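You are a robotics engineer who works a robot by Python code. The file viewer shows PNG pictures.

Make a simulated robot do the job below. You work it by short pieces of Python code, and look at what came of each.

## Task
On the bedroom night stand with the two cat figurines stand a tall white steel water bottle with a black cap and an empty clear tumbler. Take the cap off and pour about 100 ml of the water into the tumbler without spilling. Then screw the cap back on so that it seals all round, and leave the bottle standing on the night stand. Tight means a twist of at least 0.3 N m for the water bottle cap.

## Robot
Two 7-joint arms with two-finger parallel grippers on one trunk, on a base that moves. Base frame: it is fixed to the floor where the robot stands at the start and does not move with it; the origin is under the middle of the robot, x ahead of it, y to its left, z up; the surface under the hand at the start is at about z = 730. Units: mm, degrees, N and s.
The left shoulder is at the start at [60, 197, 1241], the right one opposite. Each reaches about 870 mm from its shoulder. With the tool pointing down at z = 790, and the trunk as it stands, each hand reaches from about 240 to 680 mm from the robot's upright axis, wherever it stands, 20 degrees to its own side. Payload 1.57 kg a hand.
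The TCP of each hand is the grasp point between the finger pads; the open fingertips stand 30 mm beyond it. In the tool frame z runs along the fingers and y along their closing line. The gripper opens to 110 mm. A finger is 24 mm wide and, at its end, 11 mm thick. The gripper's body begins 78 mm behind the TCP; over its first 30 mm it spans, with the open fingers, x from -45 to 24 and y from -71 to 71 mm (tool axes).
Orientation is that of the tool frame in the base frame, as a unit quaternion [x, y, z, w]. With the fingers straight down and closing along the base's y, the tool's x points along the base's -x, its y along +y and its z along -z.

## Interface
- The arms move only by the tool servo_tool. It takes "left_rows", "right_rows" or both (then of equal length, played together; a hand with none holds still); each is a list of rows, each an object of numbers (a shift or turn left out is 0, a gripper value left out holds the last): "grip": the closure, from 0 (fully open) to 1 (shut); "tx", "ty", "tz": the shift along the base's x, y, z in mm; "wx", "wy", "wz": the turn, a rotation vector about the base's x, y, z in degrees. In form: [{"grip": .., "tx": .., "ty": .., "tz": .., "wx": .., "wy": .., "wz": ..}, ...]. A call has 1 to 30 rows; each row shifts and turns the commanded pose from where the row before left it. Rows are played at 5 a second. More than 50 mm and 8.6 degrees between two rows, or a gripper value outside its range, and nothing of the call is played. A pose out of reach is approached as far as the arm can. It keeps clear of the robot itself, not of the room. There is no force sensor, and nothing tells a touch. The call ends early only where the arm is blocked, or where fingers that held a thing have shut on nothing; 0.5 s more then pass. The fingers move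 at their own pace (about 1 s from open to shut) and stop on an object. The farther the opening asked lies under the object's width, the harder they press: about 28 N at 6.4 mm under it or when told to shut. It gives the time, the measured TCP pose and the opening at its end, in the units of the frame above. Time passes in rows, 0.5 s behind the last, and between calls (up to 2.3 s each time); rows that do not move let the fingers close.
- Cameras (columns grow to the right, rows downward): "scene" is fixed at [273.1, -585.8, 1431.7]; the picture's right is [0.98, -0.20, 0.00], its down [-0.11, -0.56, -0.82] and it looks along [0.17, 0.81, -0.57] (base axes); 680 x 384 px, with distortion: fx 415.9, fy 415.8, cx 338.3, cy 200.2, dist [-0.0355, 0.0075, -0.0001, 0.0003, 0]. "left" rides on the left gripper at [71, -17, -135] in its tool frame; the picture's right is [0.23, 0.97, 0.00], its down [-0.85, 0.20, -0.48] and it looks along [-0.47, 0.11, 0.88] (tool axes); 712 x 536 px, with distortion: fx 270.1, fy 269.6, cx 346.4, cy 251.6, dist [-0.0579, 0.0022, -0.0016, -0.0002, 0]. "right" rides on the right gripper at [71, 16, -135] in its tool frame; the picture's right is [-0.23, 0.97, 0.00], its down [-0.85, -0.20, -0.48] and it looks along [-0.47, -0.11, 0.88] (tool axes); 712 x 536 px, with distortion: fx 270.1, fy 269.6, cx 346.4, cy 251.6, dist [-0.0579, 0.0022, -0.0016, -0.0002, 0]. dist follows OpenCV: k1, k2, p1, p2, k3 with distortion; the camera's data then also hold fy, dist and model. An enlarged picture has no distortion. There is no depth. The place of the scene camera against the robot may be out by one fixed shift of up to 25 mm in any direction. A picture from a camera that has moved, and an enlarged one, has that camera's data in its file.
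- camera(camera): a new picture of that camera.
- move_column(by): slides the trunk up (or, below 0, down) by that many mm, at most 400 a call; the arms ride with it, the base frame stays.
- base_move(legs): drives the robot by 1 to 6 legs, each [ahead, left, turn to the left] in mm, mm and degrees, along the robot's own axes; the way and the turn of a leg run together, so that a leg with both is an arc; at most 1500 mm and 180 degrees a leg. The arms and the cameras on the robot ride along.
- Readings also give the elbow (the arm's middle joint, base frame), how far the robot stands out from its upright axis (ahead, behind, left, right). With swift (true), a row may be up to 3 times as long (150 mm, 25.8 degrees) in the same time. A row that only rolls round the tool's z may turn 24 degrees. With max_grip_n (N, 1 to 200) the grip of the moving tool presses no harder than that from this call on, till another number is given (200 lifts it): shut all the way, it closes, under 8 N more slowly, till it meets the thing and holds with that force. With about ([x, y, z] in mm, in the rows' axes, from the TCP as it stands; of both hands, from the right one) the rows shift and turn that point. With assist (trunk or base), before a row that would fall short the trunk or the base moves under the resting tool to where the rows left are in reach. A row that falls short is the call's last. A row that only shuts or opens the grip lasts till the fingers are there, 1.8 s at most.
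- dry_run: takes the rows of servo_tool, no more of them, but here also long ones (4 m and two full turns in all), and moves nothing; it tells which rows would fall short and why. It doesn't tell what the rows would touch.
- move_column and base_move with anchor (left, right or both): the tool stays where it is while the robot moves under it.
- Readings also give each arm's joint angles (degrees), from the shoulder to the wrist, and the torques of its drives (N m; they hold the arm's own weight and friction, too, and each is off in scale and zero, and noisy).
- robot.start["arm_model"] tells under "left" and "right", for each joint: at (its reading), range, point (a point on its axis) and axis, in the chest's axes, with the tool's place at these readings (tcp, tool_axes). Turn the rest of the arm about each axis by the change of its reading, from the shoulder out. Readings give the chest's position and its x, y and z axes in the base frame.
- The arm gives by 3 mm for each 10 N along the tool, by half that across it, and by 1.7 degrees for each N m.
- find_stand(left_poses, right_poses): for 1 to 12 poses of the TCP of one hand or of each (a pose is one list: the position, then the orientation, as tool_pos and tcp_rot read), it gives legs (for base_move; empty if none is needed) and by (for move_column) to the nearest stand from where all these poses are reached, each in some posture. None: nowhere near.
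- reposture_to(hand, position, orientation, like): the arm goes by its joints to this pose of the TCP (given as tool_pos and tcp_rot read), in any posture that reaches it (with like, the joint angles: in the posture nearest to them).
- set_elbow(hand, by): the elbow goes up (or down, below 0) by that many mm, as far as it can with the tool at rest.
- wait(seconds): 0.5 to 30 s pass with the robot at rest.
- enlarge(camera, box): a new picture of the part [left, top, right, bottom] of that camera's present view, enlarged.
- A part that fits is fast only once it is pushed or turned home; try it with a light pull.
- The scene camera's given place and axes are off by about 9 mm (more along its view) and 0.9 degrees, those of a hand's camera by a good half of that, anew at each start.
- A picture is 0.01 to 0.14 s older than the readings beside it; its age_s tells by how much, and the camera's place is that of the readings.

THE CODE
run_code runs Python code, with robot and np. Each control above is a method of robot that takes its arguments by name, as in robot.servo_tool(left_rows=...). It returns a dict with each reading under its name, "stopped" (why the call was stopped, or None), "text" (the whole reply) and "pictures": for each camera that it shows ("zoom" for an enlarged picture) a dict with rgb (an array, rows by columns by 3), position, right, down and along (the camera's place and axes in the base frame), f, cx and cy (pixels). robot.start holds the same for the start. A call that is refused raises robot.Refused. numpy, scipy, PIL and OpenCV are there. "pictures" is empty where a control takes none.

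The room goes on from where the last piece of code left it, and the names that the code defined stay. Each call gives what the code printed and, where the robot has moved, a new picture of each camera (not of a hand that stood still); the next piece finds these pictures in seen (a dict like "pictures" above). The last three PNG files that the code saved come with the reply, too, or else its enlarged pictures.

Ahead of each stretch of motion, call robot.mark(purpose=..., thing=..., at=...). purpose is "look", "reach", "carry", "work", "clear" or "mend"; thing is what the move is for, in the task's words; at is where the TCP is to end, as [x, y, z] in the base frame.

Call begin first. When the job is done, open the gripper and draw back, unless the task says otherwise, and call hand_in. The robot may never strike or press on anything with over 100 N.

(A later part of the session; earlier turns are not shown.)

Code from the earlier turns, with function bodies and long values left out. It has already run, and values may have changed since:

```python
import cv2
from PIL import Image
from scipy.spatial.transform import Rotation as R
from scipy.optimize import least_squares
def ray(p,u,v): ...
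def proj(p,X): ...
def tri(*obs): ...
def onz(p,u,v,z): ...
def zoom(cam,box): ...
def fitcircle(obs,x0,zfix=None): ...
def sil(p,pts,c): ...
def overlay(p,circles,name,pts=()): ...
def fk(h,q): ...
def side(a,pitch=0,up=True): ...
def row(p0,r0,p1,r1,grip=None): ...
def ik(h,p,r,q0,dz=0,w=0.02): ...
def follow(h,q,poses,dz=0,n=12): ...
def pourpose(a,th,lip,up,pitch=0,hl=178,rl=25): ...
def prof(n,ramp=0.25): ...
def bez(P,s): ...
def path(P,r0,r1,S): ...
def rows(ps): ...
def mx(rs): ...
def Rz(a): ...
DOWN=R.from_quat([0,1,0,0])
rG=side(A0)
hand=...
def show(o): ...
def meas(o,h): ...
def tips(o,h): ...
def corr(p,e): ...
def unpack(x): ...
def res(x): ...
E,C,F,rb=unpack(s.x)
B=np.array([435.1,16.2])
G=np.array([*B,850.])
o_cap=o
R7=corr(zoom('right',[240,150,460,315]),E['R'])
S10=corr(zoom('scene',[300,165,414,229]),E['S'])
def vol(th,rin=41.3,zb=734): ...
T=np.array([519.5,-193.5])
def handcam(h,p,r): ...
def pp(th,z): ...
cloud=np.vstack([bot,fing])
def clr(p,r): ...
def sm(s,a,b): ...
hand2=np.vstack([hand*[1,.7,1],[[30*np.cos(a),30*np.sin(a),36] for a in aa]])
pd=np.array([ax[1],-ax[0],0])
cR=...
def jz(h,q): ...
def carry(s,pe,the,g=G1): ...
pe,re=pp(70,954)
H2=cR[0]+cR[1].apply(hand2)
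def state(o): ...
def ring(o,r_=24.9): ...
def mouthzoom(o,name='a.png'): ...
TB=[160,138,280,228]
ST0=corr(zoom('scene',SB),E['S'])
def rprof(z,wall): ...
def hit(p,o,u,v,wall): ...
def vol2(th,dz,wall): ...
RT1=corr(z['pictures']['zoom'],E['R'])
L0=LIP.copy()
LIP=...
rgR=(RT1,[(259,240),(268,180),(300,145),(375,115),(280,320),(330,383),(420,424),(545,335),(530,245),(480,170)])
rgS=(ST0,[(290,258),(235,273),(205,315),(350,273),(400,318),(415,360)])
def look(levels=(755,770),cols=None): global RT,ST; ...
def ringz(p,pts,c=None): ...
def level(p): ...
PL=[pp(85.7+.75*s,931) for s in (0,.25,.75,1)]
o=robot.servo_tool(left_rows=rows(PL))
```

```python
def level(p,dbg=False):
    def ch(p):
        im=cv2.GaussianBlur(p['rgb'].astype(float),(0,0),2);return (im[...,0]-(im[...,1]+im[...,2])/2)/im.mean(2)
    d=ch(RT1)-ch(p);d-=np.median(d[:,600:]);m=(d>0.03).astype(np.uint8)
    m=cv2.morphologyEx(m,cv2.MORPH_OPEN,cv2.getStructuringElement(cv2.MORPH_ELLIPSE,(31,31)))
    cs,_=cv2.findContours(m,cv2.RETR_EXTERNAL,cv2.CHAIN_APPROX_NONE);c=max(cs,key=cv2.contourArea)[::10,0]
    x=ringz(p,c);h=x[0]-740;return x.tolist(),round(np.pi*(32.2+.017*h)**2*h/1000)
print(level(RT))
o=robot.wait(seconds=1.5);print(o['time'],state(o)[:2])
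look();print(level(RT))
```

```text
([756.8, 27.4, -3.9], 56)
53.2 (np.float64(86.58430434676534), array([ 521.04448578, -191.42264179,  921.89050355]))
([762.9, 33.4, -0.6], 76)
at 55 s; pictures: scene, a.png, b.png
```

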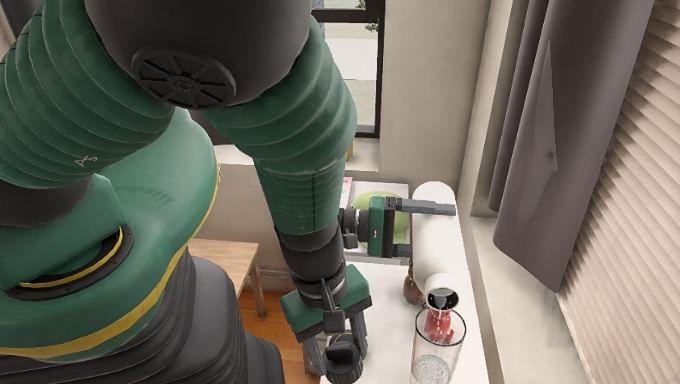

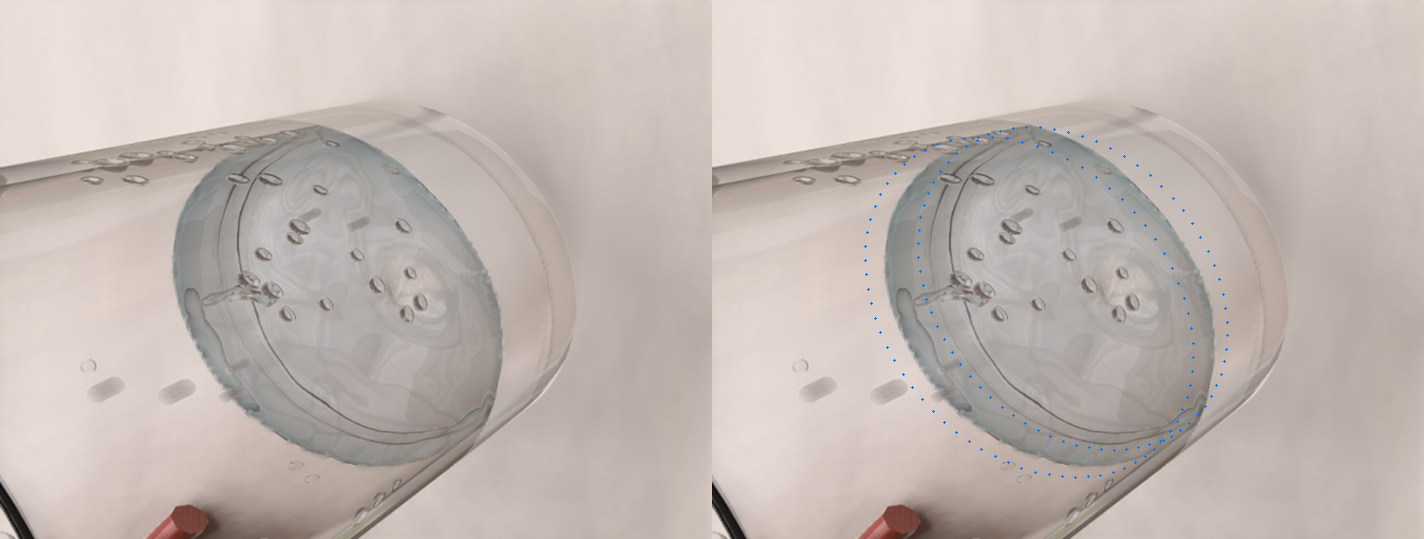

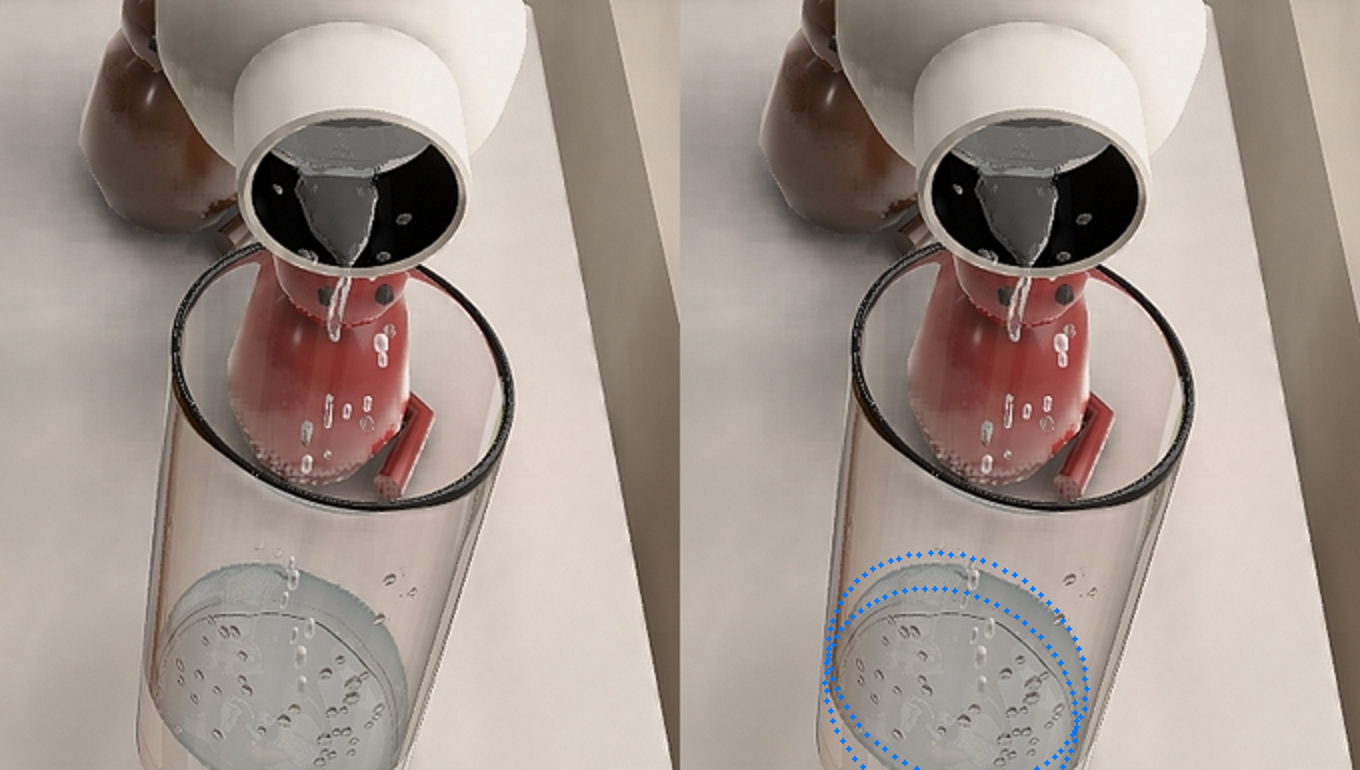

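```python
PL=[pp(86.45+.35*s,931) for s in (0,.5,1)]
o=robot.servo_tool(left_rows=rows(PL));cL=PL[-1];TH=86.8
print(o['time'],state(o)[:2])
for i in range(14):
    RT=corr(zoom('right',TB),E['R']);x,v=level(RT);print(i,x,v)
    if v>=97 and 30<x[1]<36:break
PL=[pp(86.8-6.8*s,931+8*s) for s in prof(6,.45)]
robot.mark(purpose='work',thing='pour water into the tumbler',at=[float(x) for x in PL[-1][0]])
if v>=94:
    o=robot.servo_tool(left_rows=rows(PL));cL=PL[-1];TH=80
    print(o['time'],state(o)[:2])
look();print(level(RT))
```

```text
58.2 (np.float64(86.6575889587426), array([ 518.13307579, -190.69465101,  920.4561358 ]))
0 [764.7, 33.6, -0.5] 83
1 [762.5, 32.2, -1.9] 75
2 [764.7, 33.4, -0.7] 83
3 [765.8, 33.6, -0.7] 86
4 [764.9, 33.6, -0.6] 83
5 [765.0, 33.9, -0.6] 84
6 [766.1, 33.6, -0.5] 87
7 [765.5, 33.5, -0.5] 85
8 [763.6, 32.5, -1.2] 79
9 [766.4, 33.8, -0.4] 88
10 [766.3, 33.8, -0.8] 88
11 [766.6, 33.6, -0.4] 89
12 [766.6, 33.6, -0.4] 89
13 [763.0, 31.1, -4.3] 77
([766.9, 33.6, -0.4], 90)
at 68 s; pictures: scene, a.png, b.png
```

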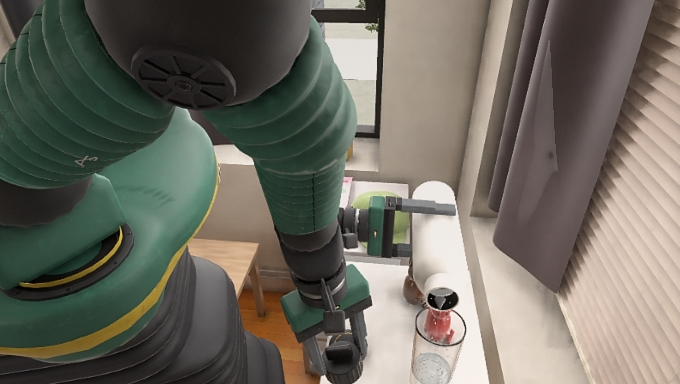

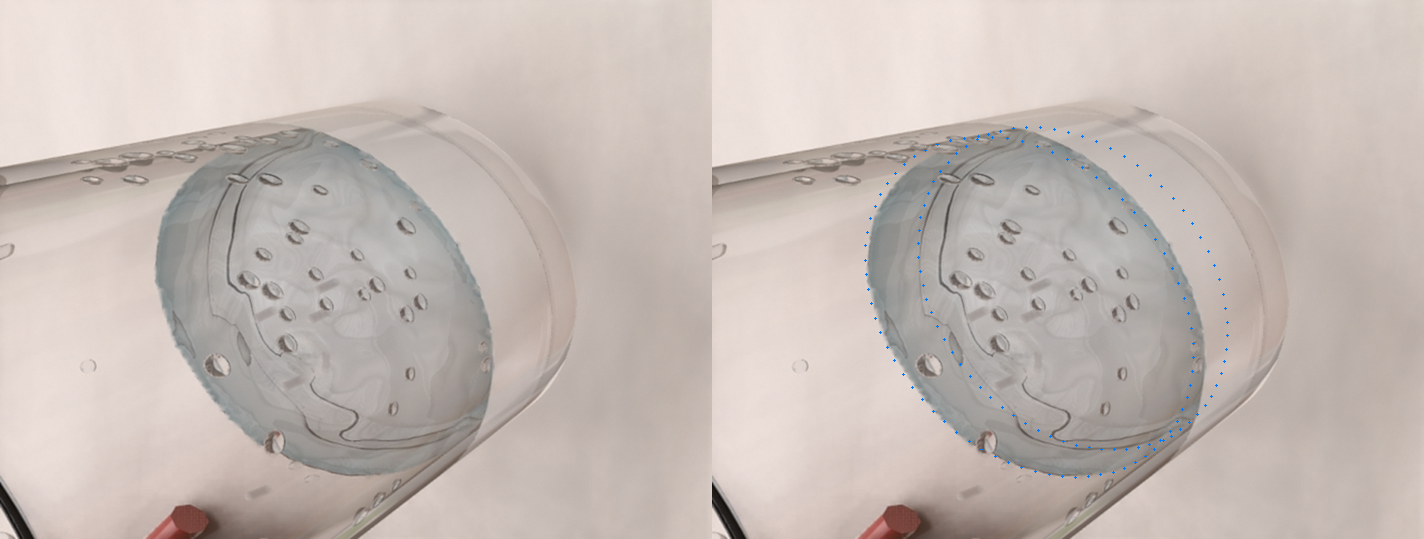

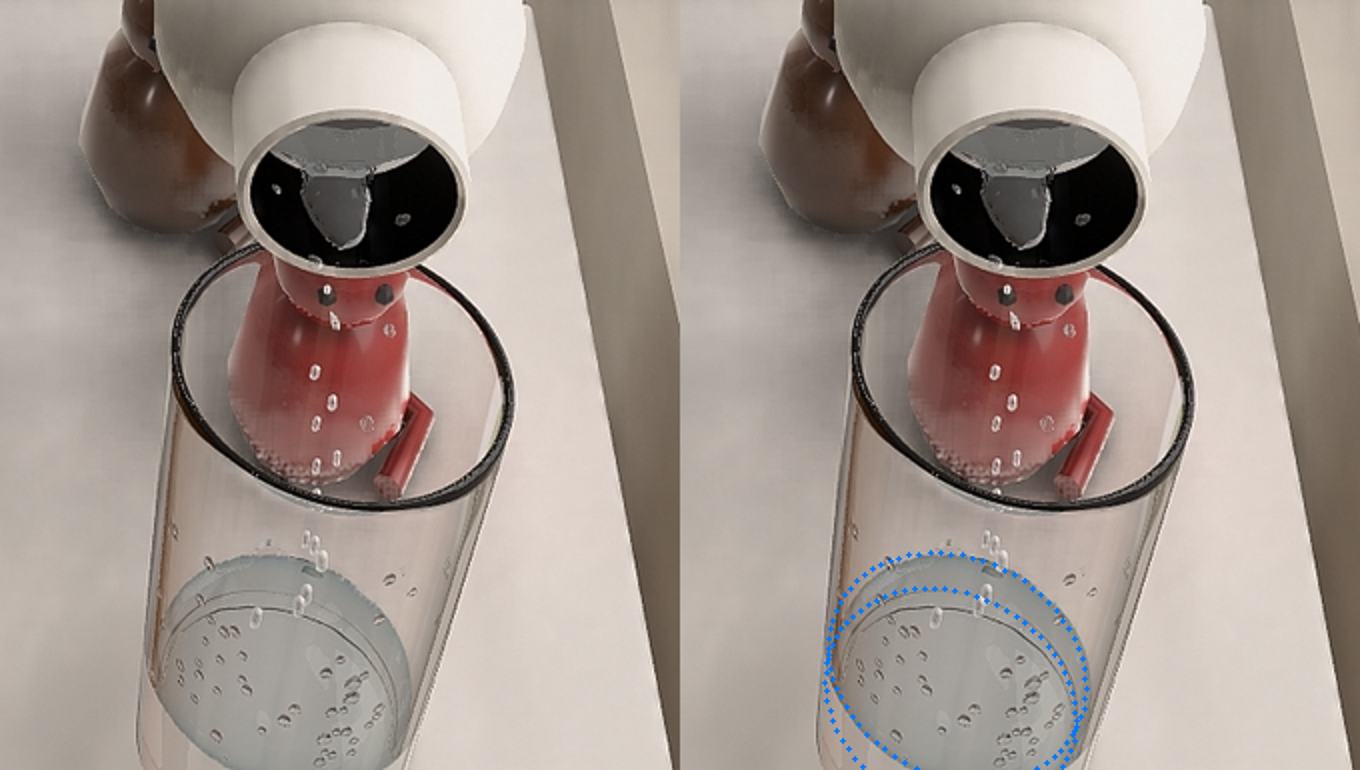

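```python
PL=[pp(86.8+.4*s,931) for s in (0,.5,1)]
o=robot.servo_tool(left_rows=rows(PL));cL=PL[-1];TH=87.2
print(o['time'],state(o)[:2]);vm=0
for i in range(10):
    RT=corr(zoom('right',TB),E['R']);x,v=level(RT);print(i,x,v)
    if 30<x[1]<36:vm=max(vm,v)
    if vm>=96:break
PL=[pp(TH-(TH-80)*s,931+8*s) for s in prof(6,.45)]
robot.mark(purpose='work',thing='pour water into the tumbler',at=[float(x) for x in PL[-1][0]])
if vm>=94:
    o=robot.servo_tool(left_rows=rows(PL));cL=PL[-1];TH=80
    print(o['time'],state(o)[:2])
look();print(level(RT))
```

```text
72.2 (np.float64(87.64225811905452), array([ 520.99236718, -192.1897396 ,  917.18896044]))
0 [766.9, 29.9, -5.5] 90
1 [774.9, 30.9, -1.5] 118
75.1 (np.float64(80.1912339344678), array([ 519.90776946, -190.21254578,  948.39632238]))
([772.8, 33.9, 0.1], 111)
at 76 s; pictures: scene, left, a.png, b.png
```

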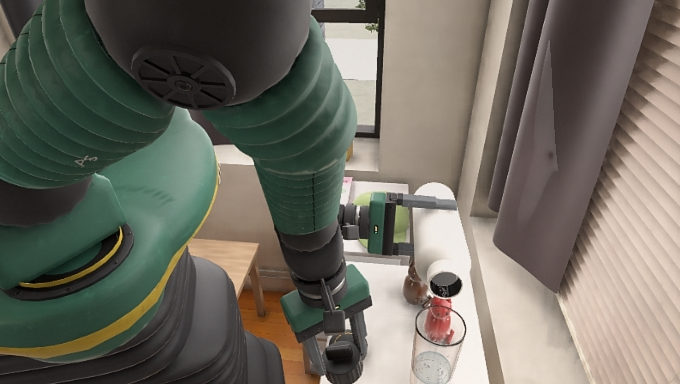

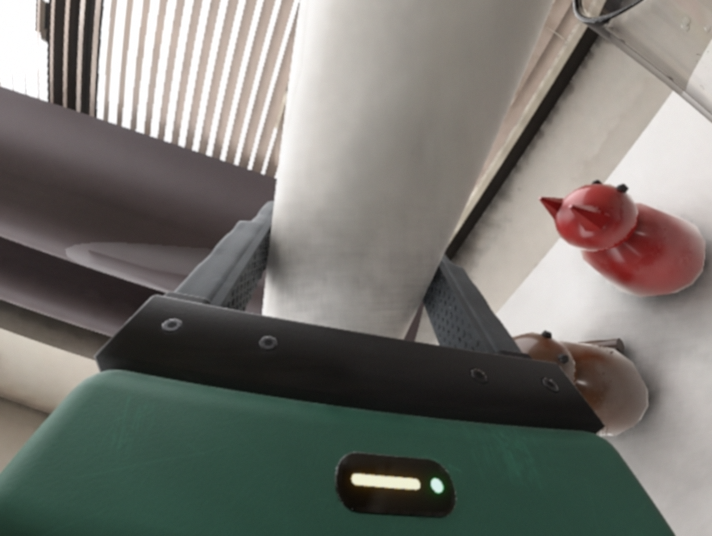

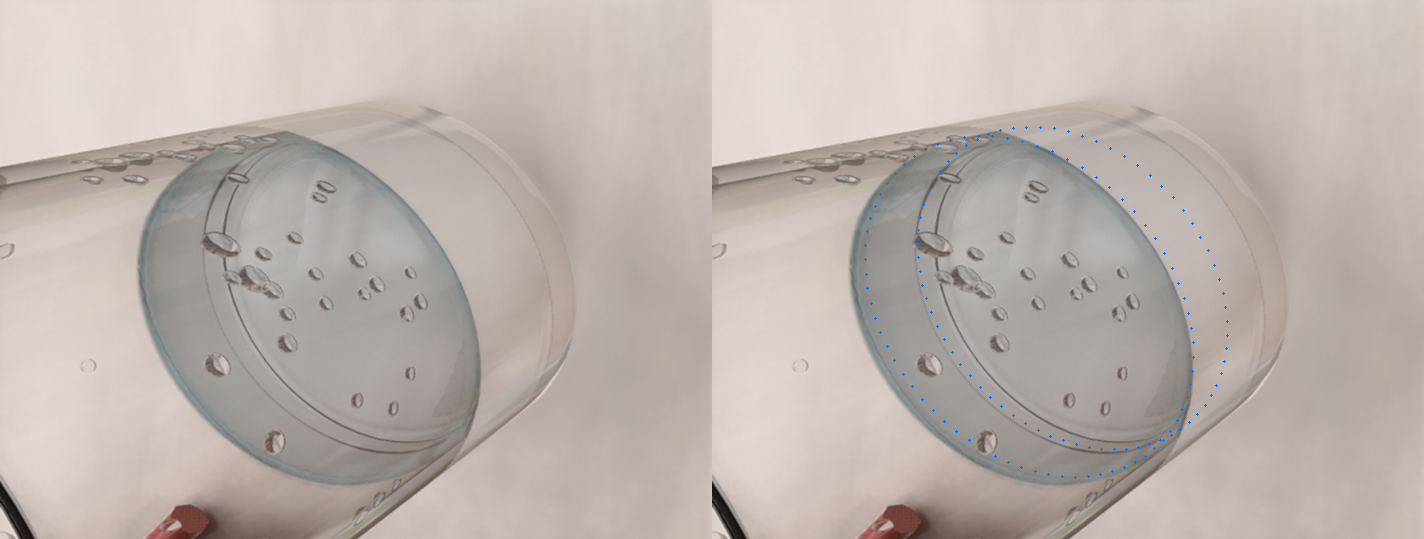

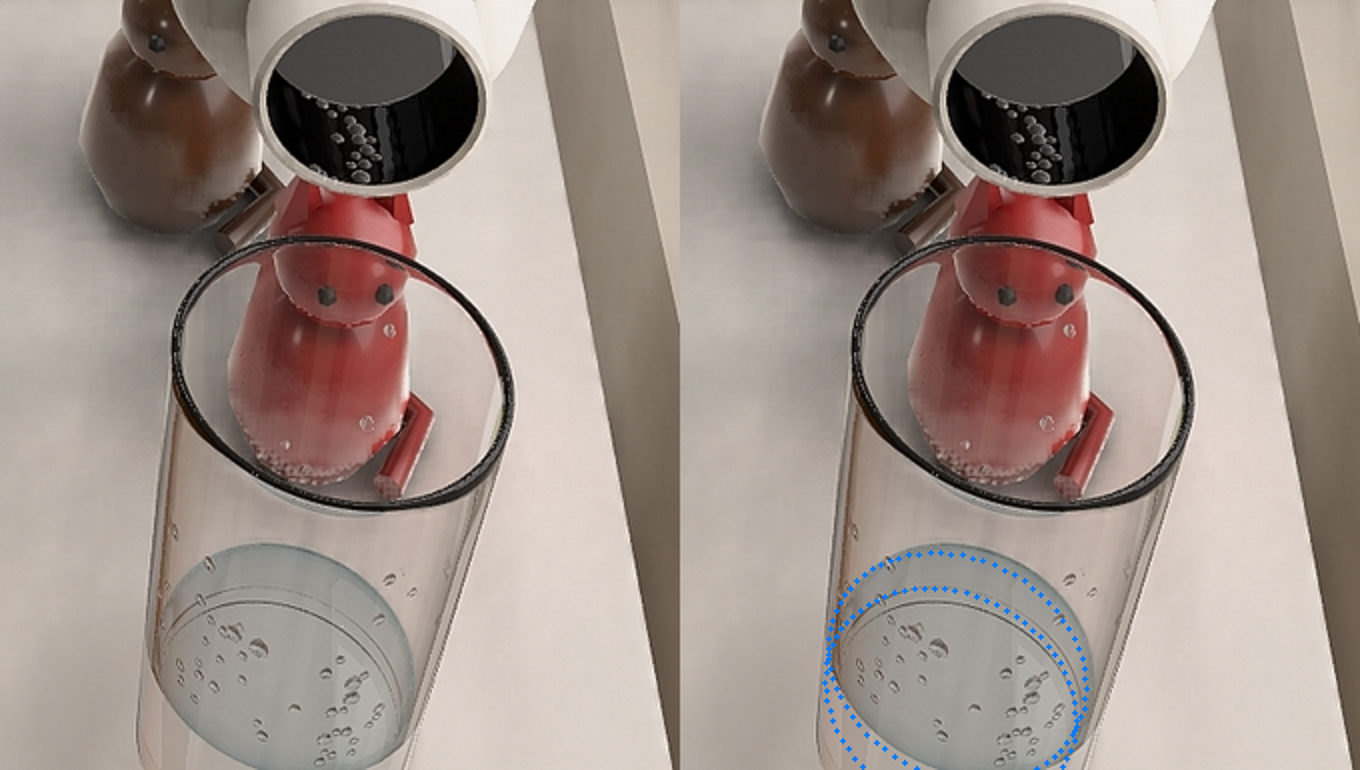

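```python
RTf=corr(zoom('right',TB),E['R'])
print(level(RTf),ringz(RTf,[(138,265),(150,210),(190,162),(270,131),(350,155),(420,220),(470,305),(481,370),(465,440),(420,476),(365,485),(290,465),(215,415),(160,340)]))
S15=corr(zoom('scene',[380,220,540,330]),E['S']);overlay(S15,[(*T,889,39.7)],'a.png',ring(o))
R15=corr(zoom('right',[0,120,340,400]),E['R']);overlay(R15,[],'b.png',ring(o))
def resample(K,S,wr=2.2,sig=0):
    from scipy.ndimage import gaussian_filter1d
    P=np.array([k[0] for k in K]);Rr=R.concatenate([k[1] for k in K]);W=(Rr*K[-1][1].inv()).as_rotvec(degrees=True)
    X=np.hstack([P,W*wr]);d=np.concatenate([[0],np.cumsum(np.linalg.norm(np.diff(X,axis=0),axis=1))]);d/=d[-1]
    u=np.linspace(0,1,401);X=np.stack([np.interp(u,d,X[:,i]) for i in range(6)],1)
    if sig:
        Xp=np.vstack([2*X[0]-X[:0:-1],X,2*X[-1]-X[-2::-1]]);X=gaussian_filter1d(Xp,sig*400,axis=0)[400:801]
    X=np.stack([np.interp(S,u,X[:,i]) for i in range(6)],1)
    return [(x[:3],R.from_rotvec(x[3:]/wr,degrees=True)*K[-1][1]) for x in X]
K=[cL]+[carry(s,pe+[0,0,4],70) for s in np.linspace(1,0,25)]+[(G,rG)]
PL=resample(K,prof(30,.3),sig=.03)
for (p,r) in PL[::2]:
    H=p+r.apply(np.vstack([cloud,hand]))
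    print(p.round(0),clr(p,r),'hands',np.linalg.norm(H[:,None]-H2[None],axis=2).min().round(0))
print(mx(rows(PL)),robot.dry_run(left_rows=rows(PL))['text'])
```

```text
([772.7, 34.0, -0.0], 110) [ 7.718e+02  3.390e+01 -2.000e-01]
[582. -23. 939.] ([np.float64(27.0), np.float64(43.0), np.float64(31.0)], np.float64(857.0)) hands 93.0
[582. -22. 943.] ([np.float64(30.0), np.float64(46.0), np.float64(38.0)], np.float64(860.0)) hands 93.0
[582. -20. 953.] ([np.float64(33.0), np.float64(55.0), np.float64(58.0)], np.float64(868.0)) hands 92.0
[573. -17. 966.] ([np.float64(46.0), np.float64(70.0), np.float64(86.0)], np.float64(875.0)) hands 83.0
[555. -14. 979.] ([np.float64(41.0), np.float64(82.0), np.float64(110.0)], np.float64(875.0)) hands 89.0
[534.  -9. 989.] ([np.float64(30.0), np.float64(96.0), np.float64(112.0)], np.float64(873.0)) hands 106.0
[512.  -4. 994.] ([np.float64(24.0), np.float64(95.0), np.float64(119.0)], np.float64(870.0)) hands 106.0
[490.   1. 994.] ([np.float64(24.0), np.float64(90.0), np.float64(124.0)], np.float64(866.0)) hands 112.0
[469.   7. 988.] ([np.float64(26.0), np.float64(88.0), np.float64(134.0)], np.float64(859.0)) hands 110.0
[450.  12. 976.] ([np.float64(31.0), np.float64(94.0), np.float64(140.0)], np.float64(848.0)) hands 102.0
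[438.  15. 956.] ([np.float64(50.0), np.float64(104.0), np.float64(141.0)], np.float64(831.0)) hands 103.0
[435.  16. 926.] ([np.float64(56.0), np.float64(107.0), np.float64(141.0)], np.float64(804.0)) hands 111.0
[435.  16. 896.] ([np.float64(56.0), np.float64(107.0), np.float64(141.0)], np.float64(774.0)) hands 126.0
[435.  16. 872.] ([np.float64(46.0), np.float64(107.0), np.float64(141.0)], np.float64(750.0)) hands 130.0
[435.  16. 856.] ([np.float64(45.0), np.float64(107.0), np.float64(141.0)], np.float64(734.0)) hands 130.0
[435.  16. 850.] ([np.float64(45.0), np.float64(107.0), np.float64(141.0)], np.float64(728.0)) hands 131.0
(np.float64(15.5), np.float64(5.2)) every row is in reach
at 76 s; pictures: scene, a.png, b.png
```

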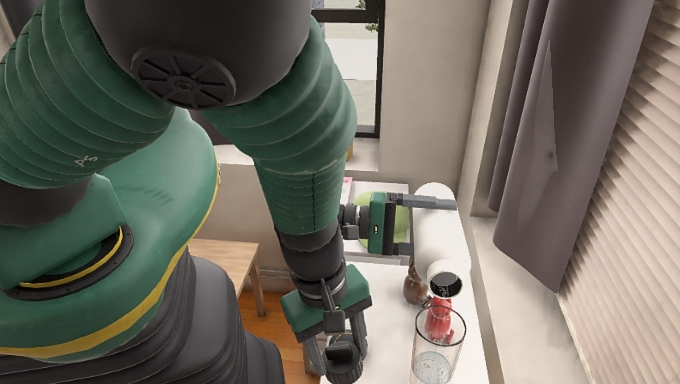

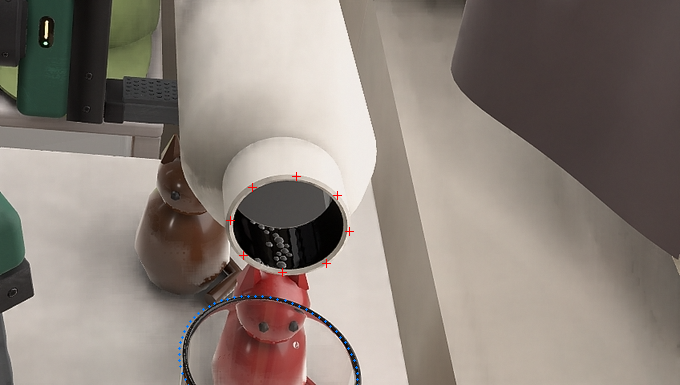

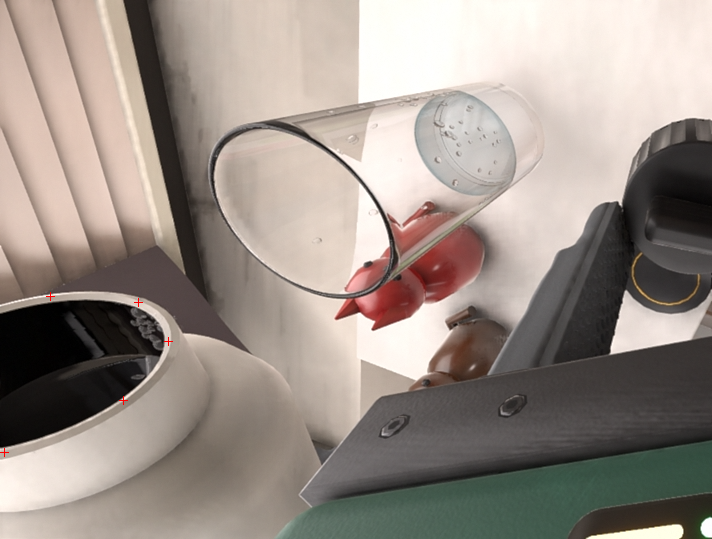

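```python
robot.mark(purpose='carry',thing='water bottle',at=[float(x) for x in G])
o=robot.servo_tool(left_rows=rows(PL));show(o);cL=PL[-1]
print(state(o)[0],state(o)[2])
S16=corr(zoom('scene',[300,165,414,229]),E['S']);overlay(S16,[(433.5,15,1030,25)],'a.png');
pa=np.array([B[0]+.6,B[1]+.3,1092.]);ra=Rz(180)*DOWN
PR=path([cR[0],[352,-205,1070],[375,-90,1125],pa],cR[1],ra,prof(22))
HL=cL[0]+cL[1].apply(np.vstack([cloud,hand]))
for p,r in PR[::2]:
    print(p.round(0),np.linalg.norm(HL[:,None]-(p+r.apply(hand2))[None],axis=2).min().round(0))
print(mx(rows(PR)),robot.dry_run(right_rows=rows(PR))['text'])
```

```text
t 83.1 stopped None
left [434.4, 16.6, 852.1] [0.642, -0.301, 0.638, 0.299] w 85.9 
  q [50.9, 111.9, 28.2, 103.4, 86.8, 56.1, -31.8] 
  tau [0.82, -11.83, 6.92, 6.7, -1.38, 2.72, 0.14] elbow [249.7, 401.5, 1093.1]
right [352.0, -207.3, 901.0] [0.793, -0.606, 0.055, -0.039] w 57.9 
  q [46.4, 54.4, 44.3, 140.8, -112.2, 35.1, -10.6] 
  tau [0.16, -10.55, 3.81, -0.06, -0.09, 0.08, 0.09] elbow [260.9, -371.3, 1399.5]
chest [3.6, 0.6, 1239.8]
0.33378102136346216 [ 434.29533441   13.98275222 1029.98793961]
[ 355. -205.  900.] 131.0
[ 355. -205.  915.] 132.0
[ 355. -201.  954.] 138.0
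[ 357. -189.  997.] 132.0
[ 361. -171. 1033.] 116.0
[ 367. -148. 1061.] 101.0
[ 376. -120. 1081.] 79.0
[ 387.  -88. 1095.] 58.0
[ 401.  -55. 1101.] 44.0
[ 416.  -20. 1100.] 36.0
[ 430.    7. 1095.] 31.0
[ 436.   16. 1092.] 28.0
(np.float64(22.6), np.float64(4.2)) every row is in reach
at 83 s; pictures: scene, left, a.png
```

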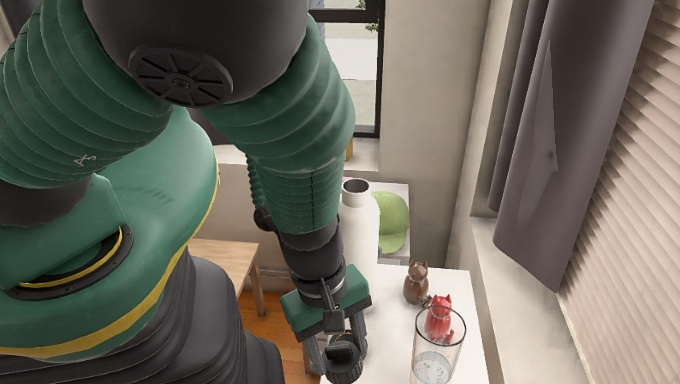

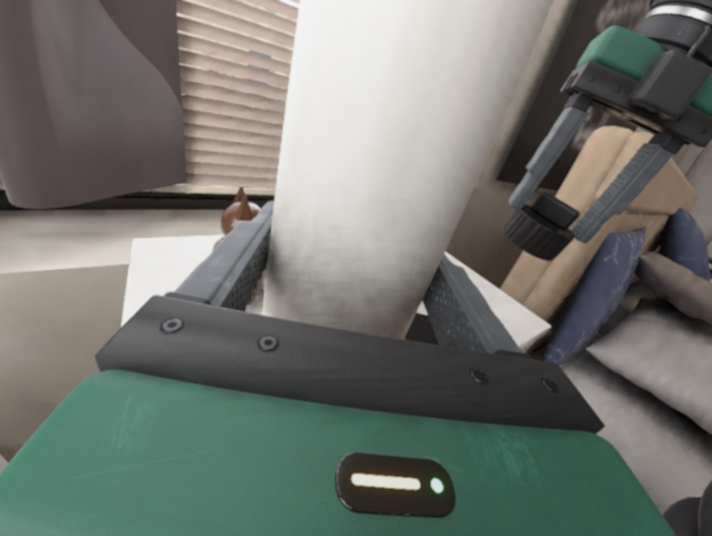

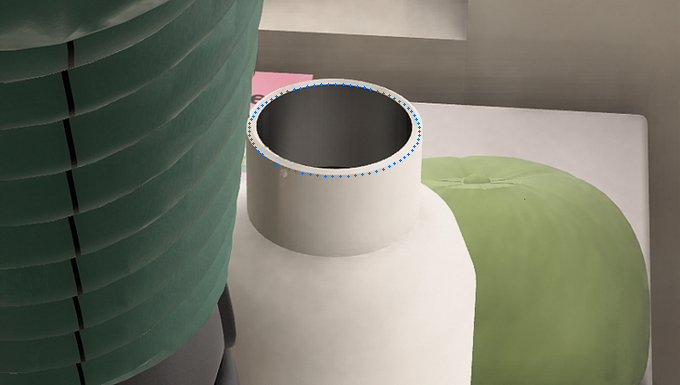

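```python
pa=np.array([B[0]+.8,B[1]+.5,1080.])
PR=path([cR[0],[352,-205,1070],[380,-80,1140],pa],cR[1],ra,prof(22))
PL=path([G,G-[0,0,2.5]],rG,rG,np.concatenate([[0,.4,.8],np.ones(20)]))
print(min(np.linalg.norm(HL[:,None]-(p+r.apply(hand2))[None],axis=2).min() for p,r in PR))
robot.mark(purpose='carry',thing='water bottle cap',at=[float(x) for x in pa])
o=robot.servo_tool(left_rows=rows(PL),right_rows=rows(PR));show(o);cL=PL[-1];cR=PR[-1]
S17=corr(zoom('scene',[300,150,414,214]),E['S']);R17=corr(zoom('right',[260,130,440,295]),E['R'])
p,r=meas(o,'right')
overlay(S17,[(433.5,15,1030,25)],'a.png');overlay(R17,[(p[0],p[1],1030,25)],'b.png');
```

```text
16.649398079498035
t 88.0 stopped None
left [434.5, 18.3, 851.9] [0.643, -0.297, 0.638, 0.302] w 85.9 
  q [50.6, 112.2, 28.3, 102.4, 86.5, 56.4, -30.6] 
  tau [-1.13, -9.46, 2.41, 6.38, -1.27, 0.06, -0.2] elbow [249.0, 401.1, 1094.8]
right [431.1, 16.3, 1087.8] [1.0, 0.001, -0.002, 0.003] w 57.9 
  q [20.5, 52.1, 73.9, 103.8, -54.3, 69.3, -109.2] 
  tau [-0.7, -7.29, 3.66, -1.79, -0.16, -1.32, 0.02] elbow [307.0, -250.5, 1422.7]
chest [1.0, 0.4, 1238.9]
at 88 s; pictures: scene, right, left, a.png, b.png
```

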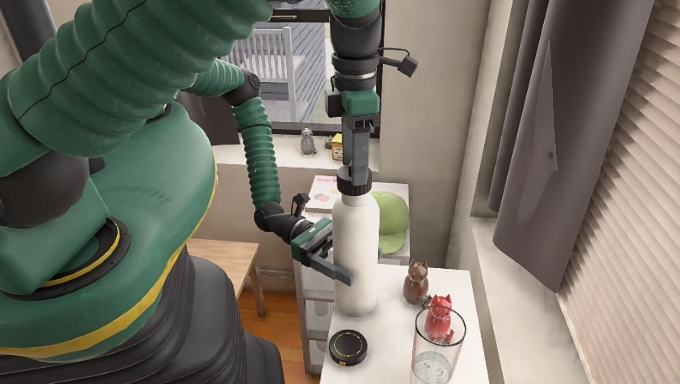

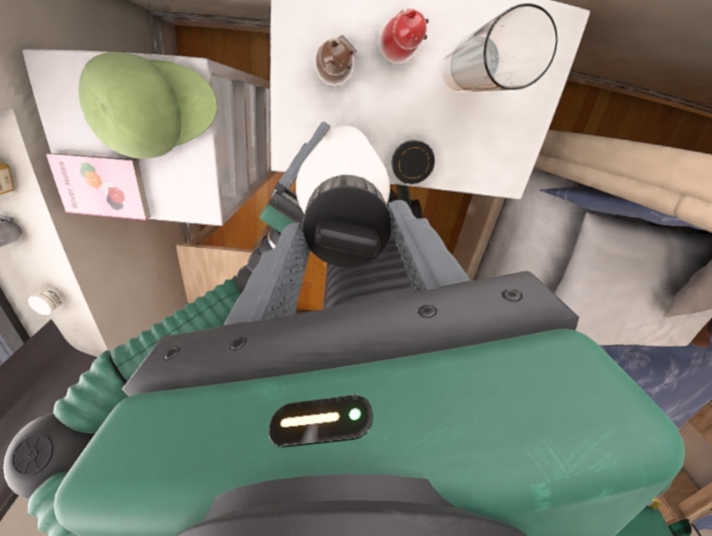

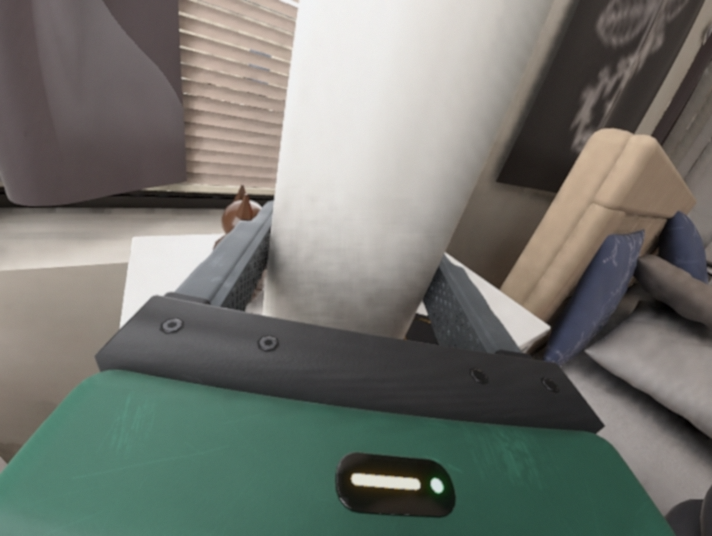

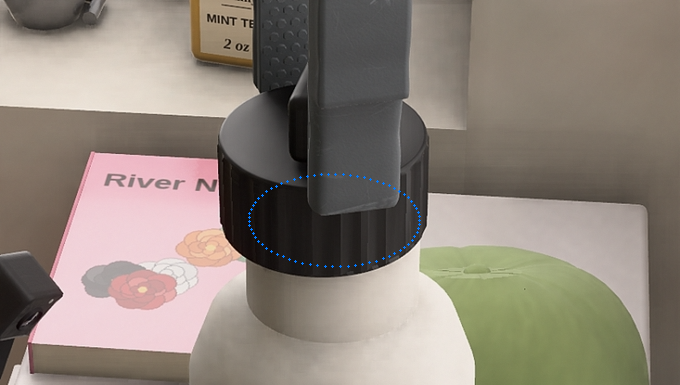

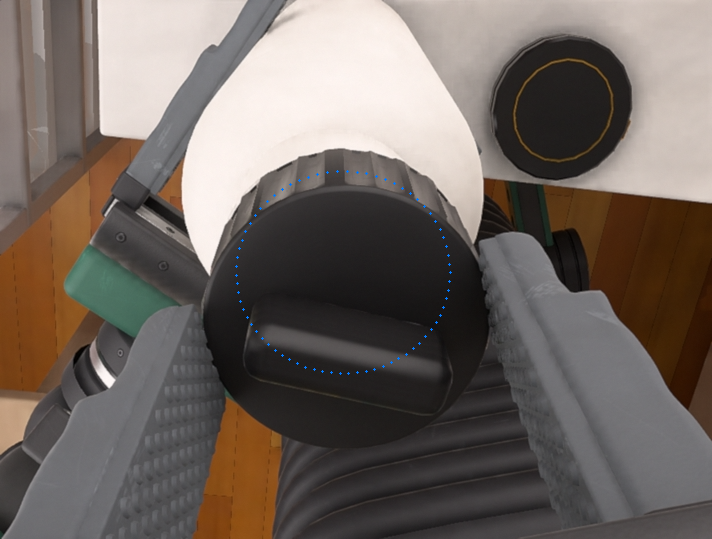

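```python
def incam(p,o,pts,rad=29.5):
    P,r=meas(o,'right');rr=[ray(p,u,v) for u,v in pts];rr=[(r.inv().apply(a-P),r.inv().apply(d)) for a,d in rr]
    f=lambda x:[np.hypot(*((a+d*(x[2]-a[2])/d[2])[:2]-x[:2]))-rad for a,d in rr]
    s=least_squares(f,[0,0,10]);return s.x.round(1),np.std(s.fun).round(2)
print('at grip',incam(R7,o_cap,[(345,154),(188,295),(506,295),(346,437),(235,196),(458,196)]))
print('now',incam(R17,o,[(343,185),(203,315),(487,315),(345,446),(245,222),(445,222)]))
R18=corr(zoom('right',[290,165,404,275]),E['R'])
im=(255*(R18['rgb']/255.)**.6).astype(np.uint8);Image.fromarray(im).resize((1424,1078)).save('a.png')
im=(255*(S17['rgb']/255.)**.6).astype(np.uint8)[40:385,170:500];Image.fromarray(im).resize((990,1035),Image.BICUBIC).save('b.png')
im=(255*(S10['rgb']/255.)**.6).astype(np.uint8)[0:345,0:330];Image.fromarray(im).resize((990,1035),Image.BICUBIC).save('c.png')
print(fitcircle([(S17,[(218,140),(429,135),(250,177),(290,187),(410,167),(240,105),(410,103)])],[432,16,1058,29.5],zfix=1058.5))
```

```text
at grip (array([-0.1,  2.3,  8.2]), np.float64(0.12))
now (array([-0.7, -0. , 31.9]), np.float64(0.06))
(array([ 430.4,   16.1, 1061.3,   30.3]), np.float64(0.58))
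at 88 s; pictures: a.png, b.png, c.png
```

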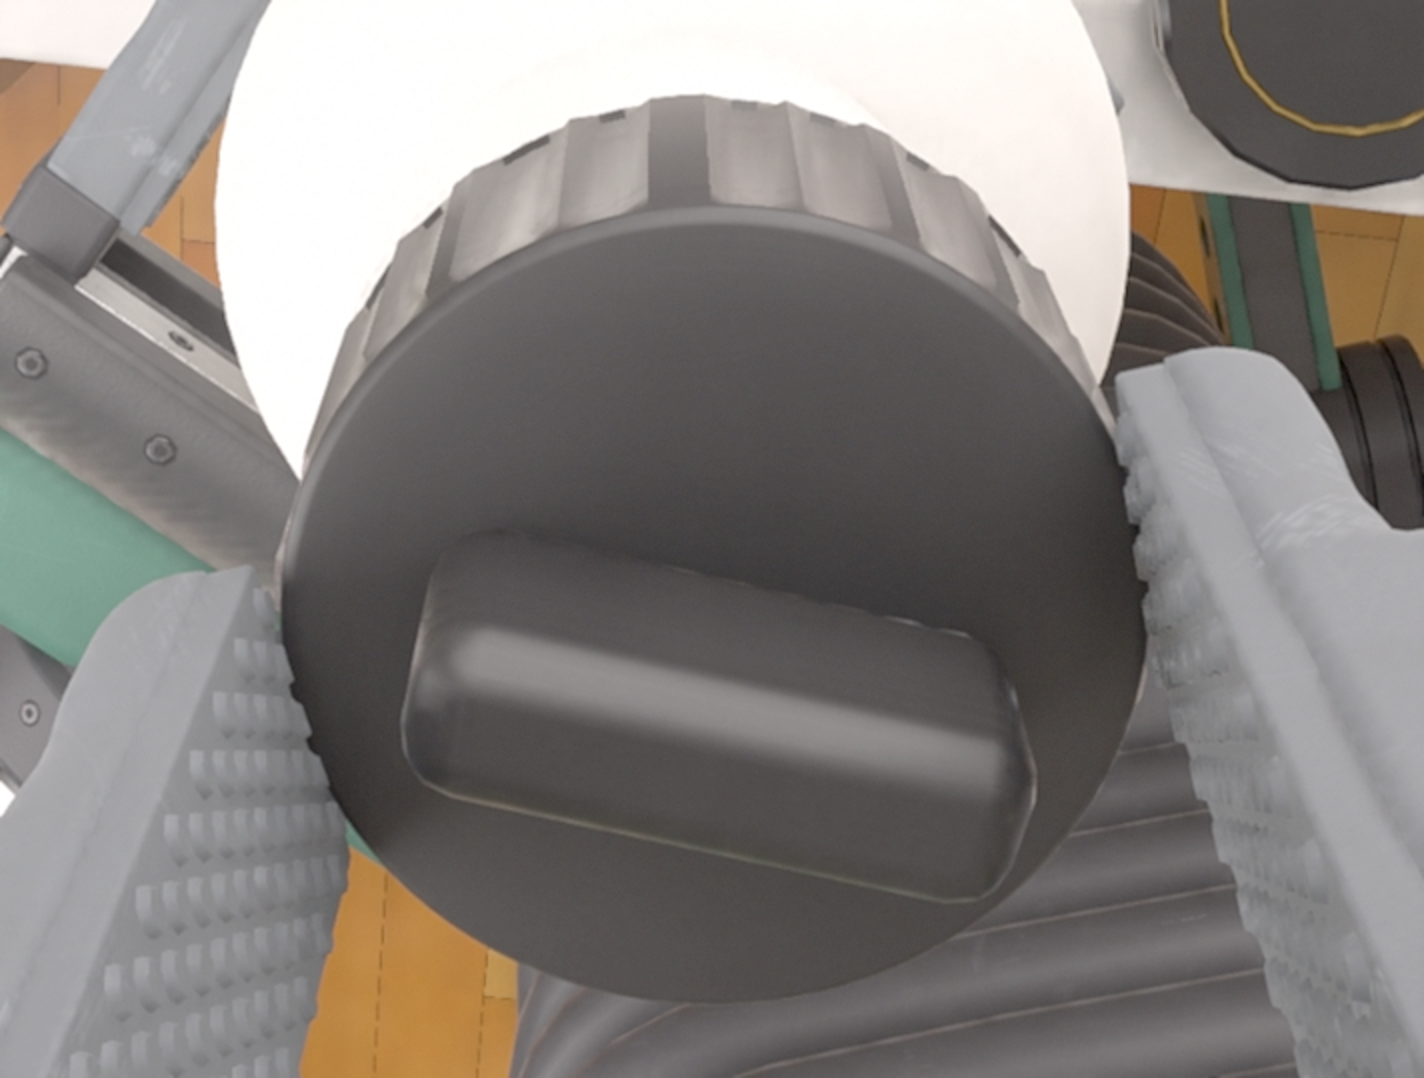

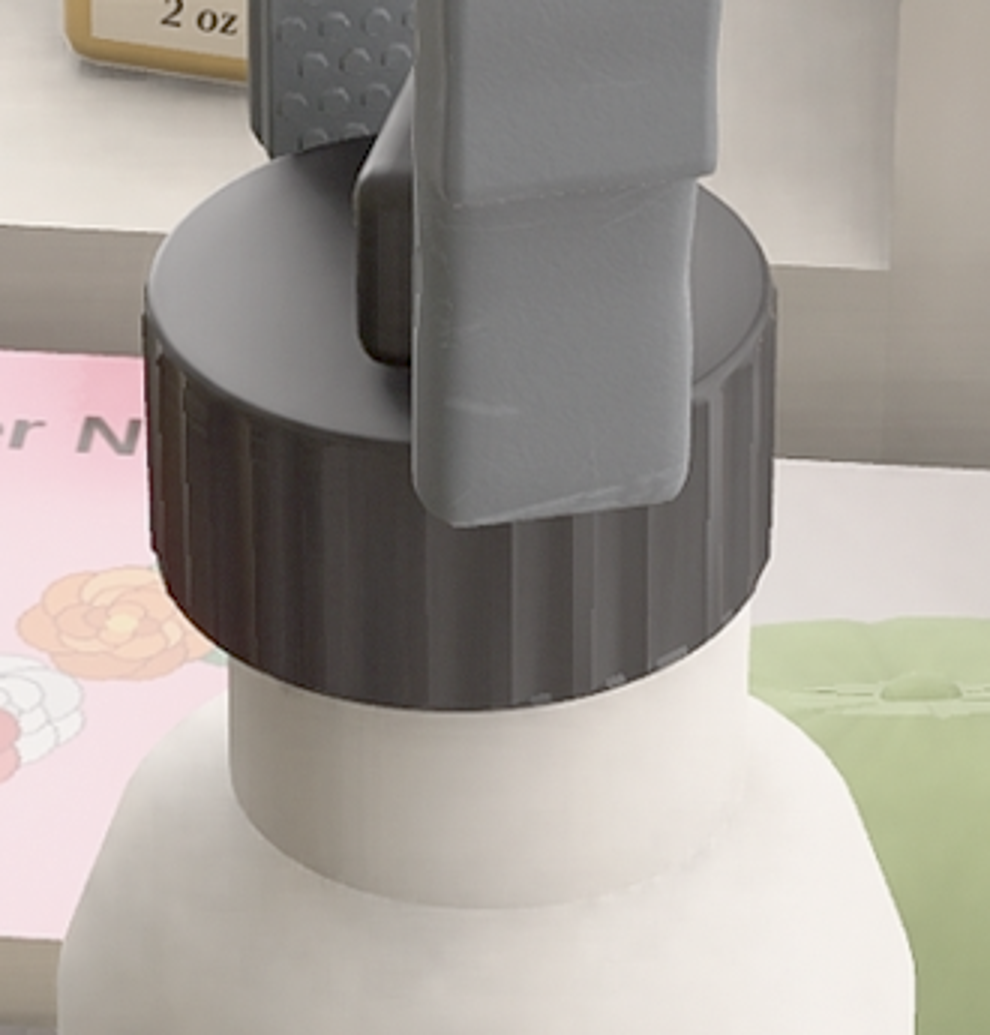

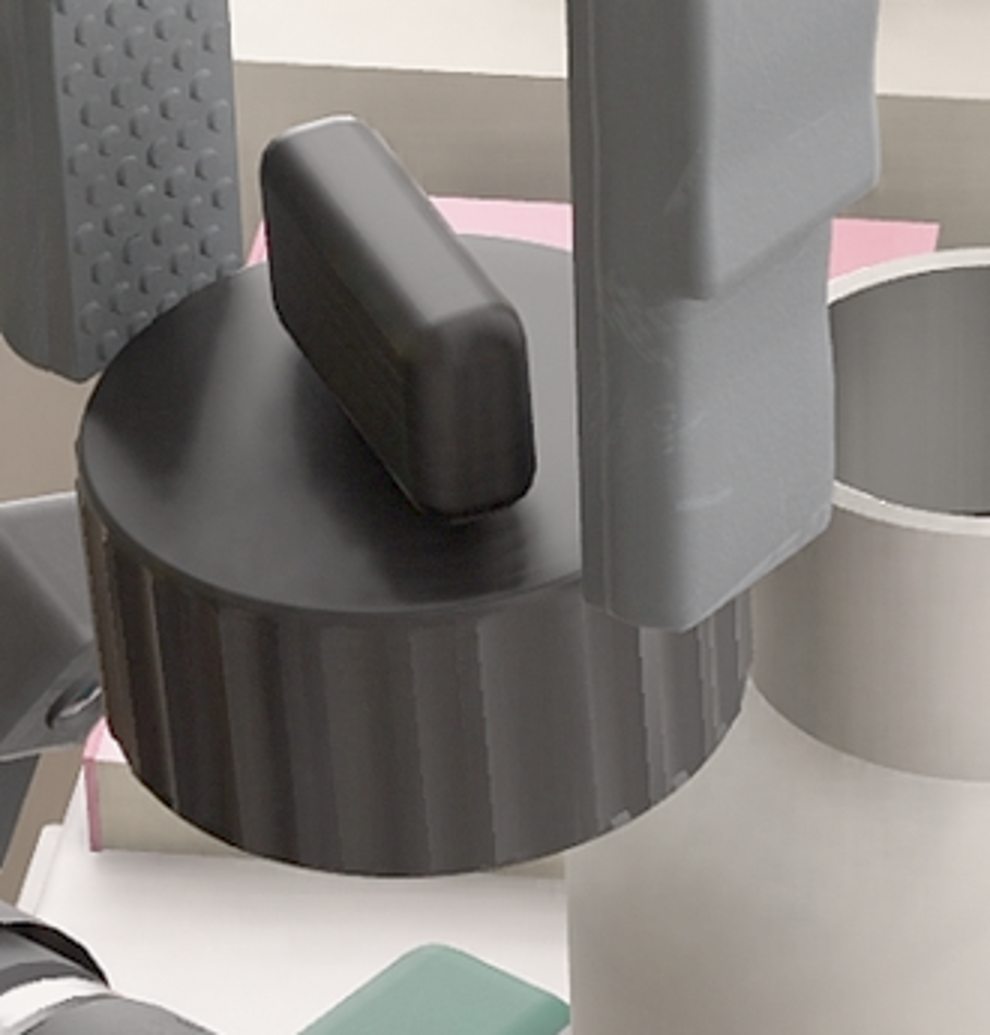

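```python
robot.mark(purpose='mend',thing='water bottle cap',at=[434.5,16.5,1091])
tgt=cR[0]+[-.6,0,10.5]
PR=path([cR[0],tgt],cR[1],cR[1],prof(4,.5))
o=robot.servo_tool(right_rows=rows(PR));show(o);cR=PR[-1]
def capshots():
    global Sc,Rc
    Sc=corr(zoom('scene',[300,150,414,214]),E['S']);Rc=corr(zoom('right',[270,120,420,290]),E['R'])
    im=(255*(Sc['rgb']/255.)**.7).astype(np.uint8)[40:385,170:500];Image.fromarray(im).resize((990,1035),Image.BICUBIC).save('a.png')
    p,r=meas(o,'right')
    Image.fromarray(overlay(Rc,[(p[0],p[1],1001,25),(p[0],p[1],976,43.5)],None)).resize((1424,1078),Image.BICUBIC).save('b.png')
capshots()
```

```text
t 89.9 stopped None
left [433.7, 17.4, 850.7] [0.643, -0.3, 0.638, 0.299] w 85.8 
  q [50.7, 112.2, 28.4, 103.0, 86.8, 56.0, -31.8] 
  tau [0.87, -10.56, 3.74, 4.77, -0.54, 1.09, 0.06] elbow [249.0, 401.1, 1094.8]
right [433.7, 15.8, 1091.8] [1.0, 0.002, -0.004, 0.001] w 57.9 
  q [21.0, 51.5, 74.5, 103.7, -53.6, 69.7, -109.7] 
  tau [0.5, -12.04, 6.24, -3.5, 0.1, 0.1, 0.04] elbow [305.4, -256.3, 1424.6]
chest [2.5, 1.4, 1239.6]
at 90 s; pictures: scene, right, left, a.png, b.png
```

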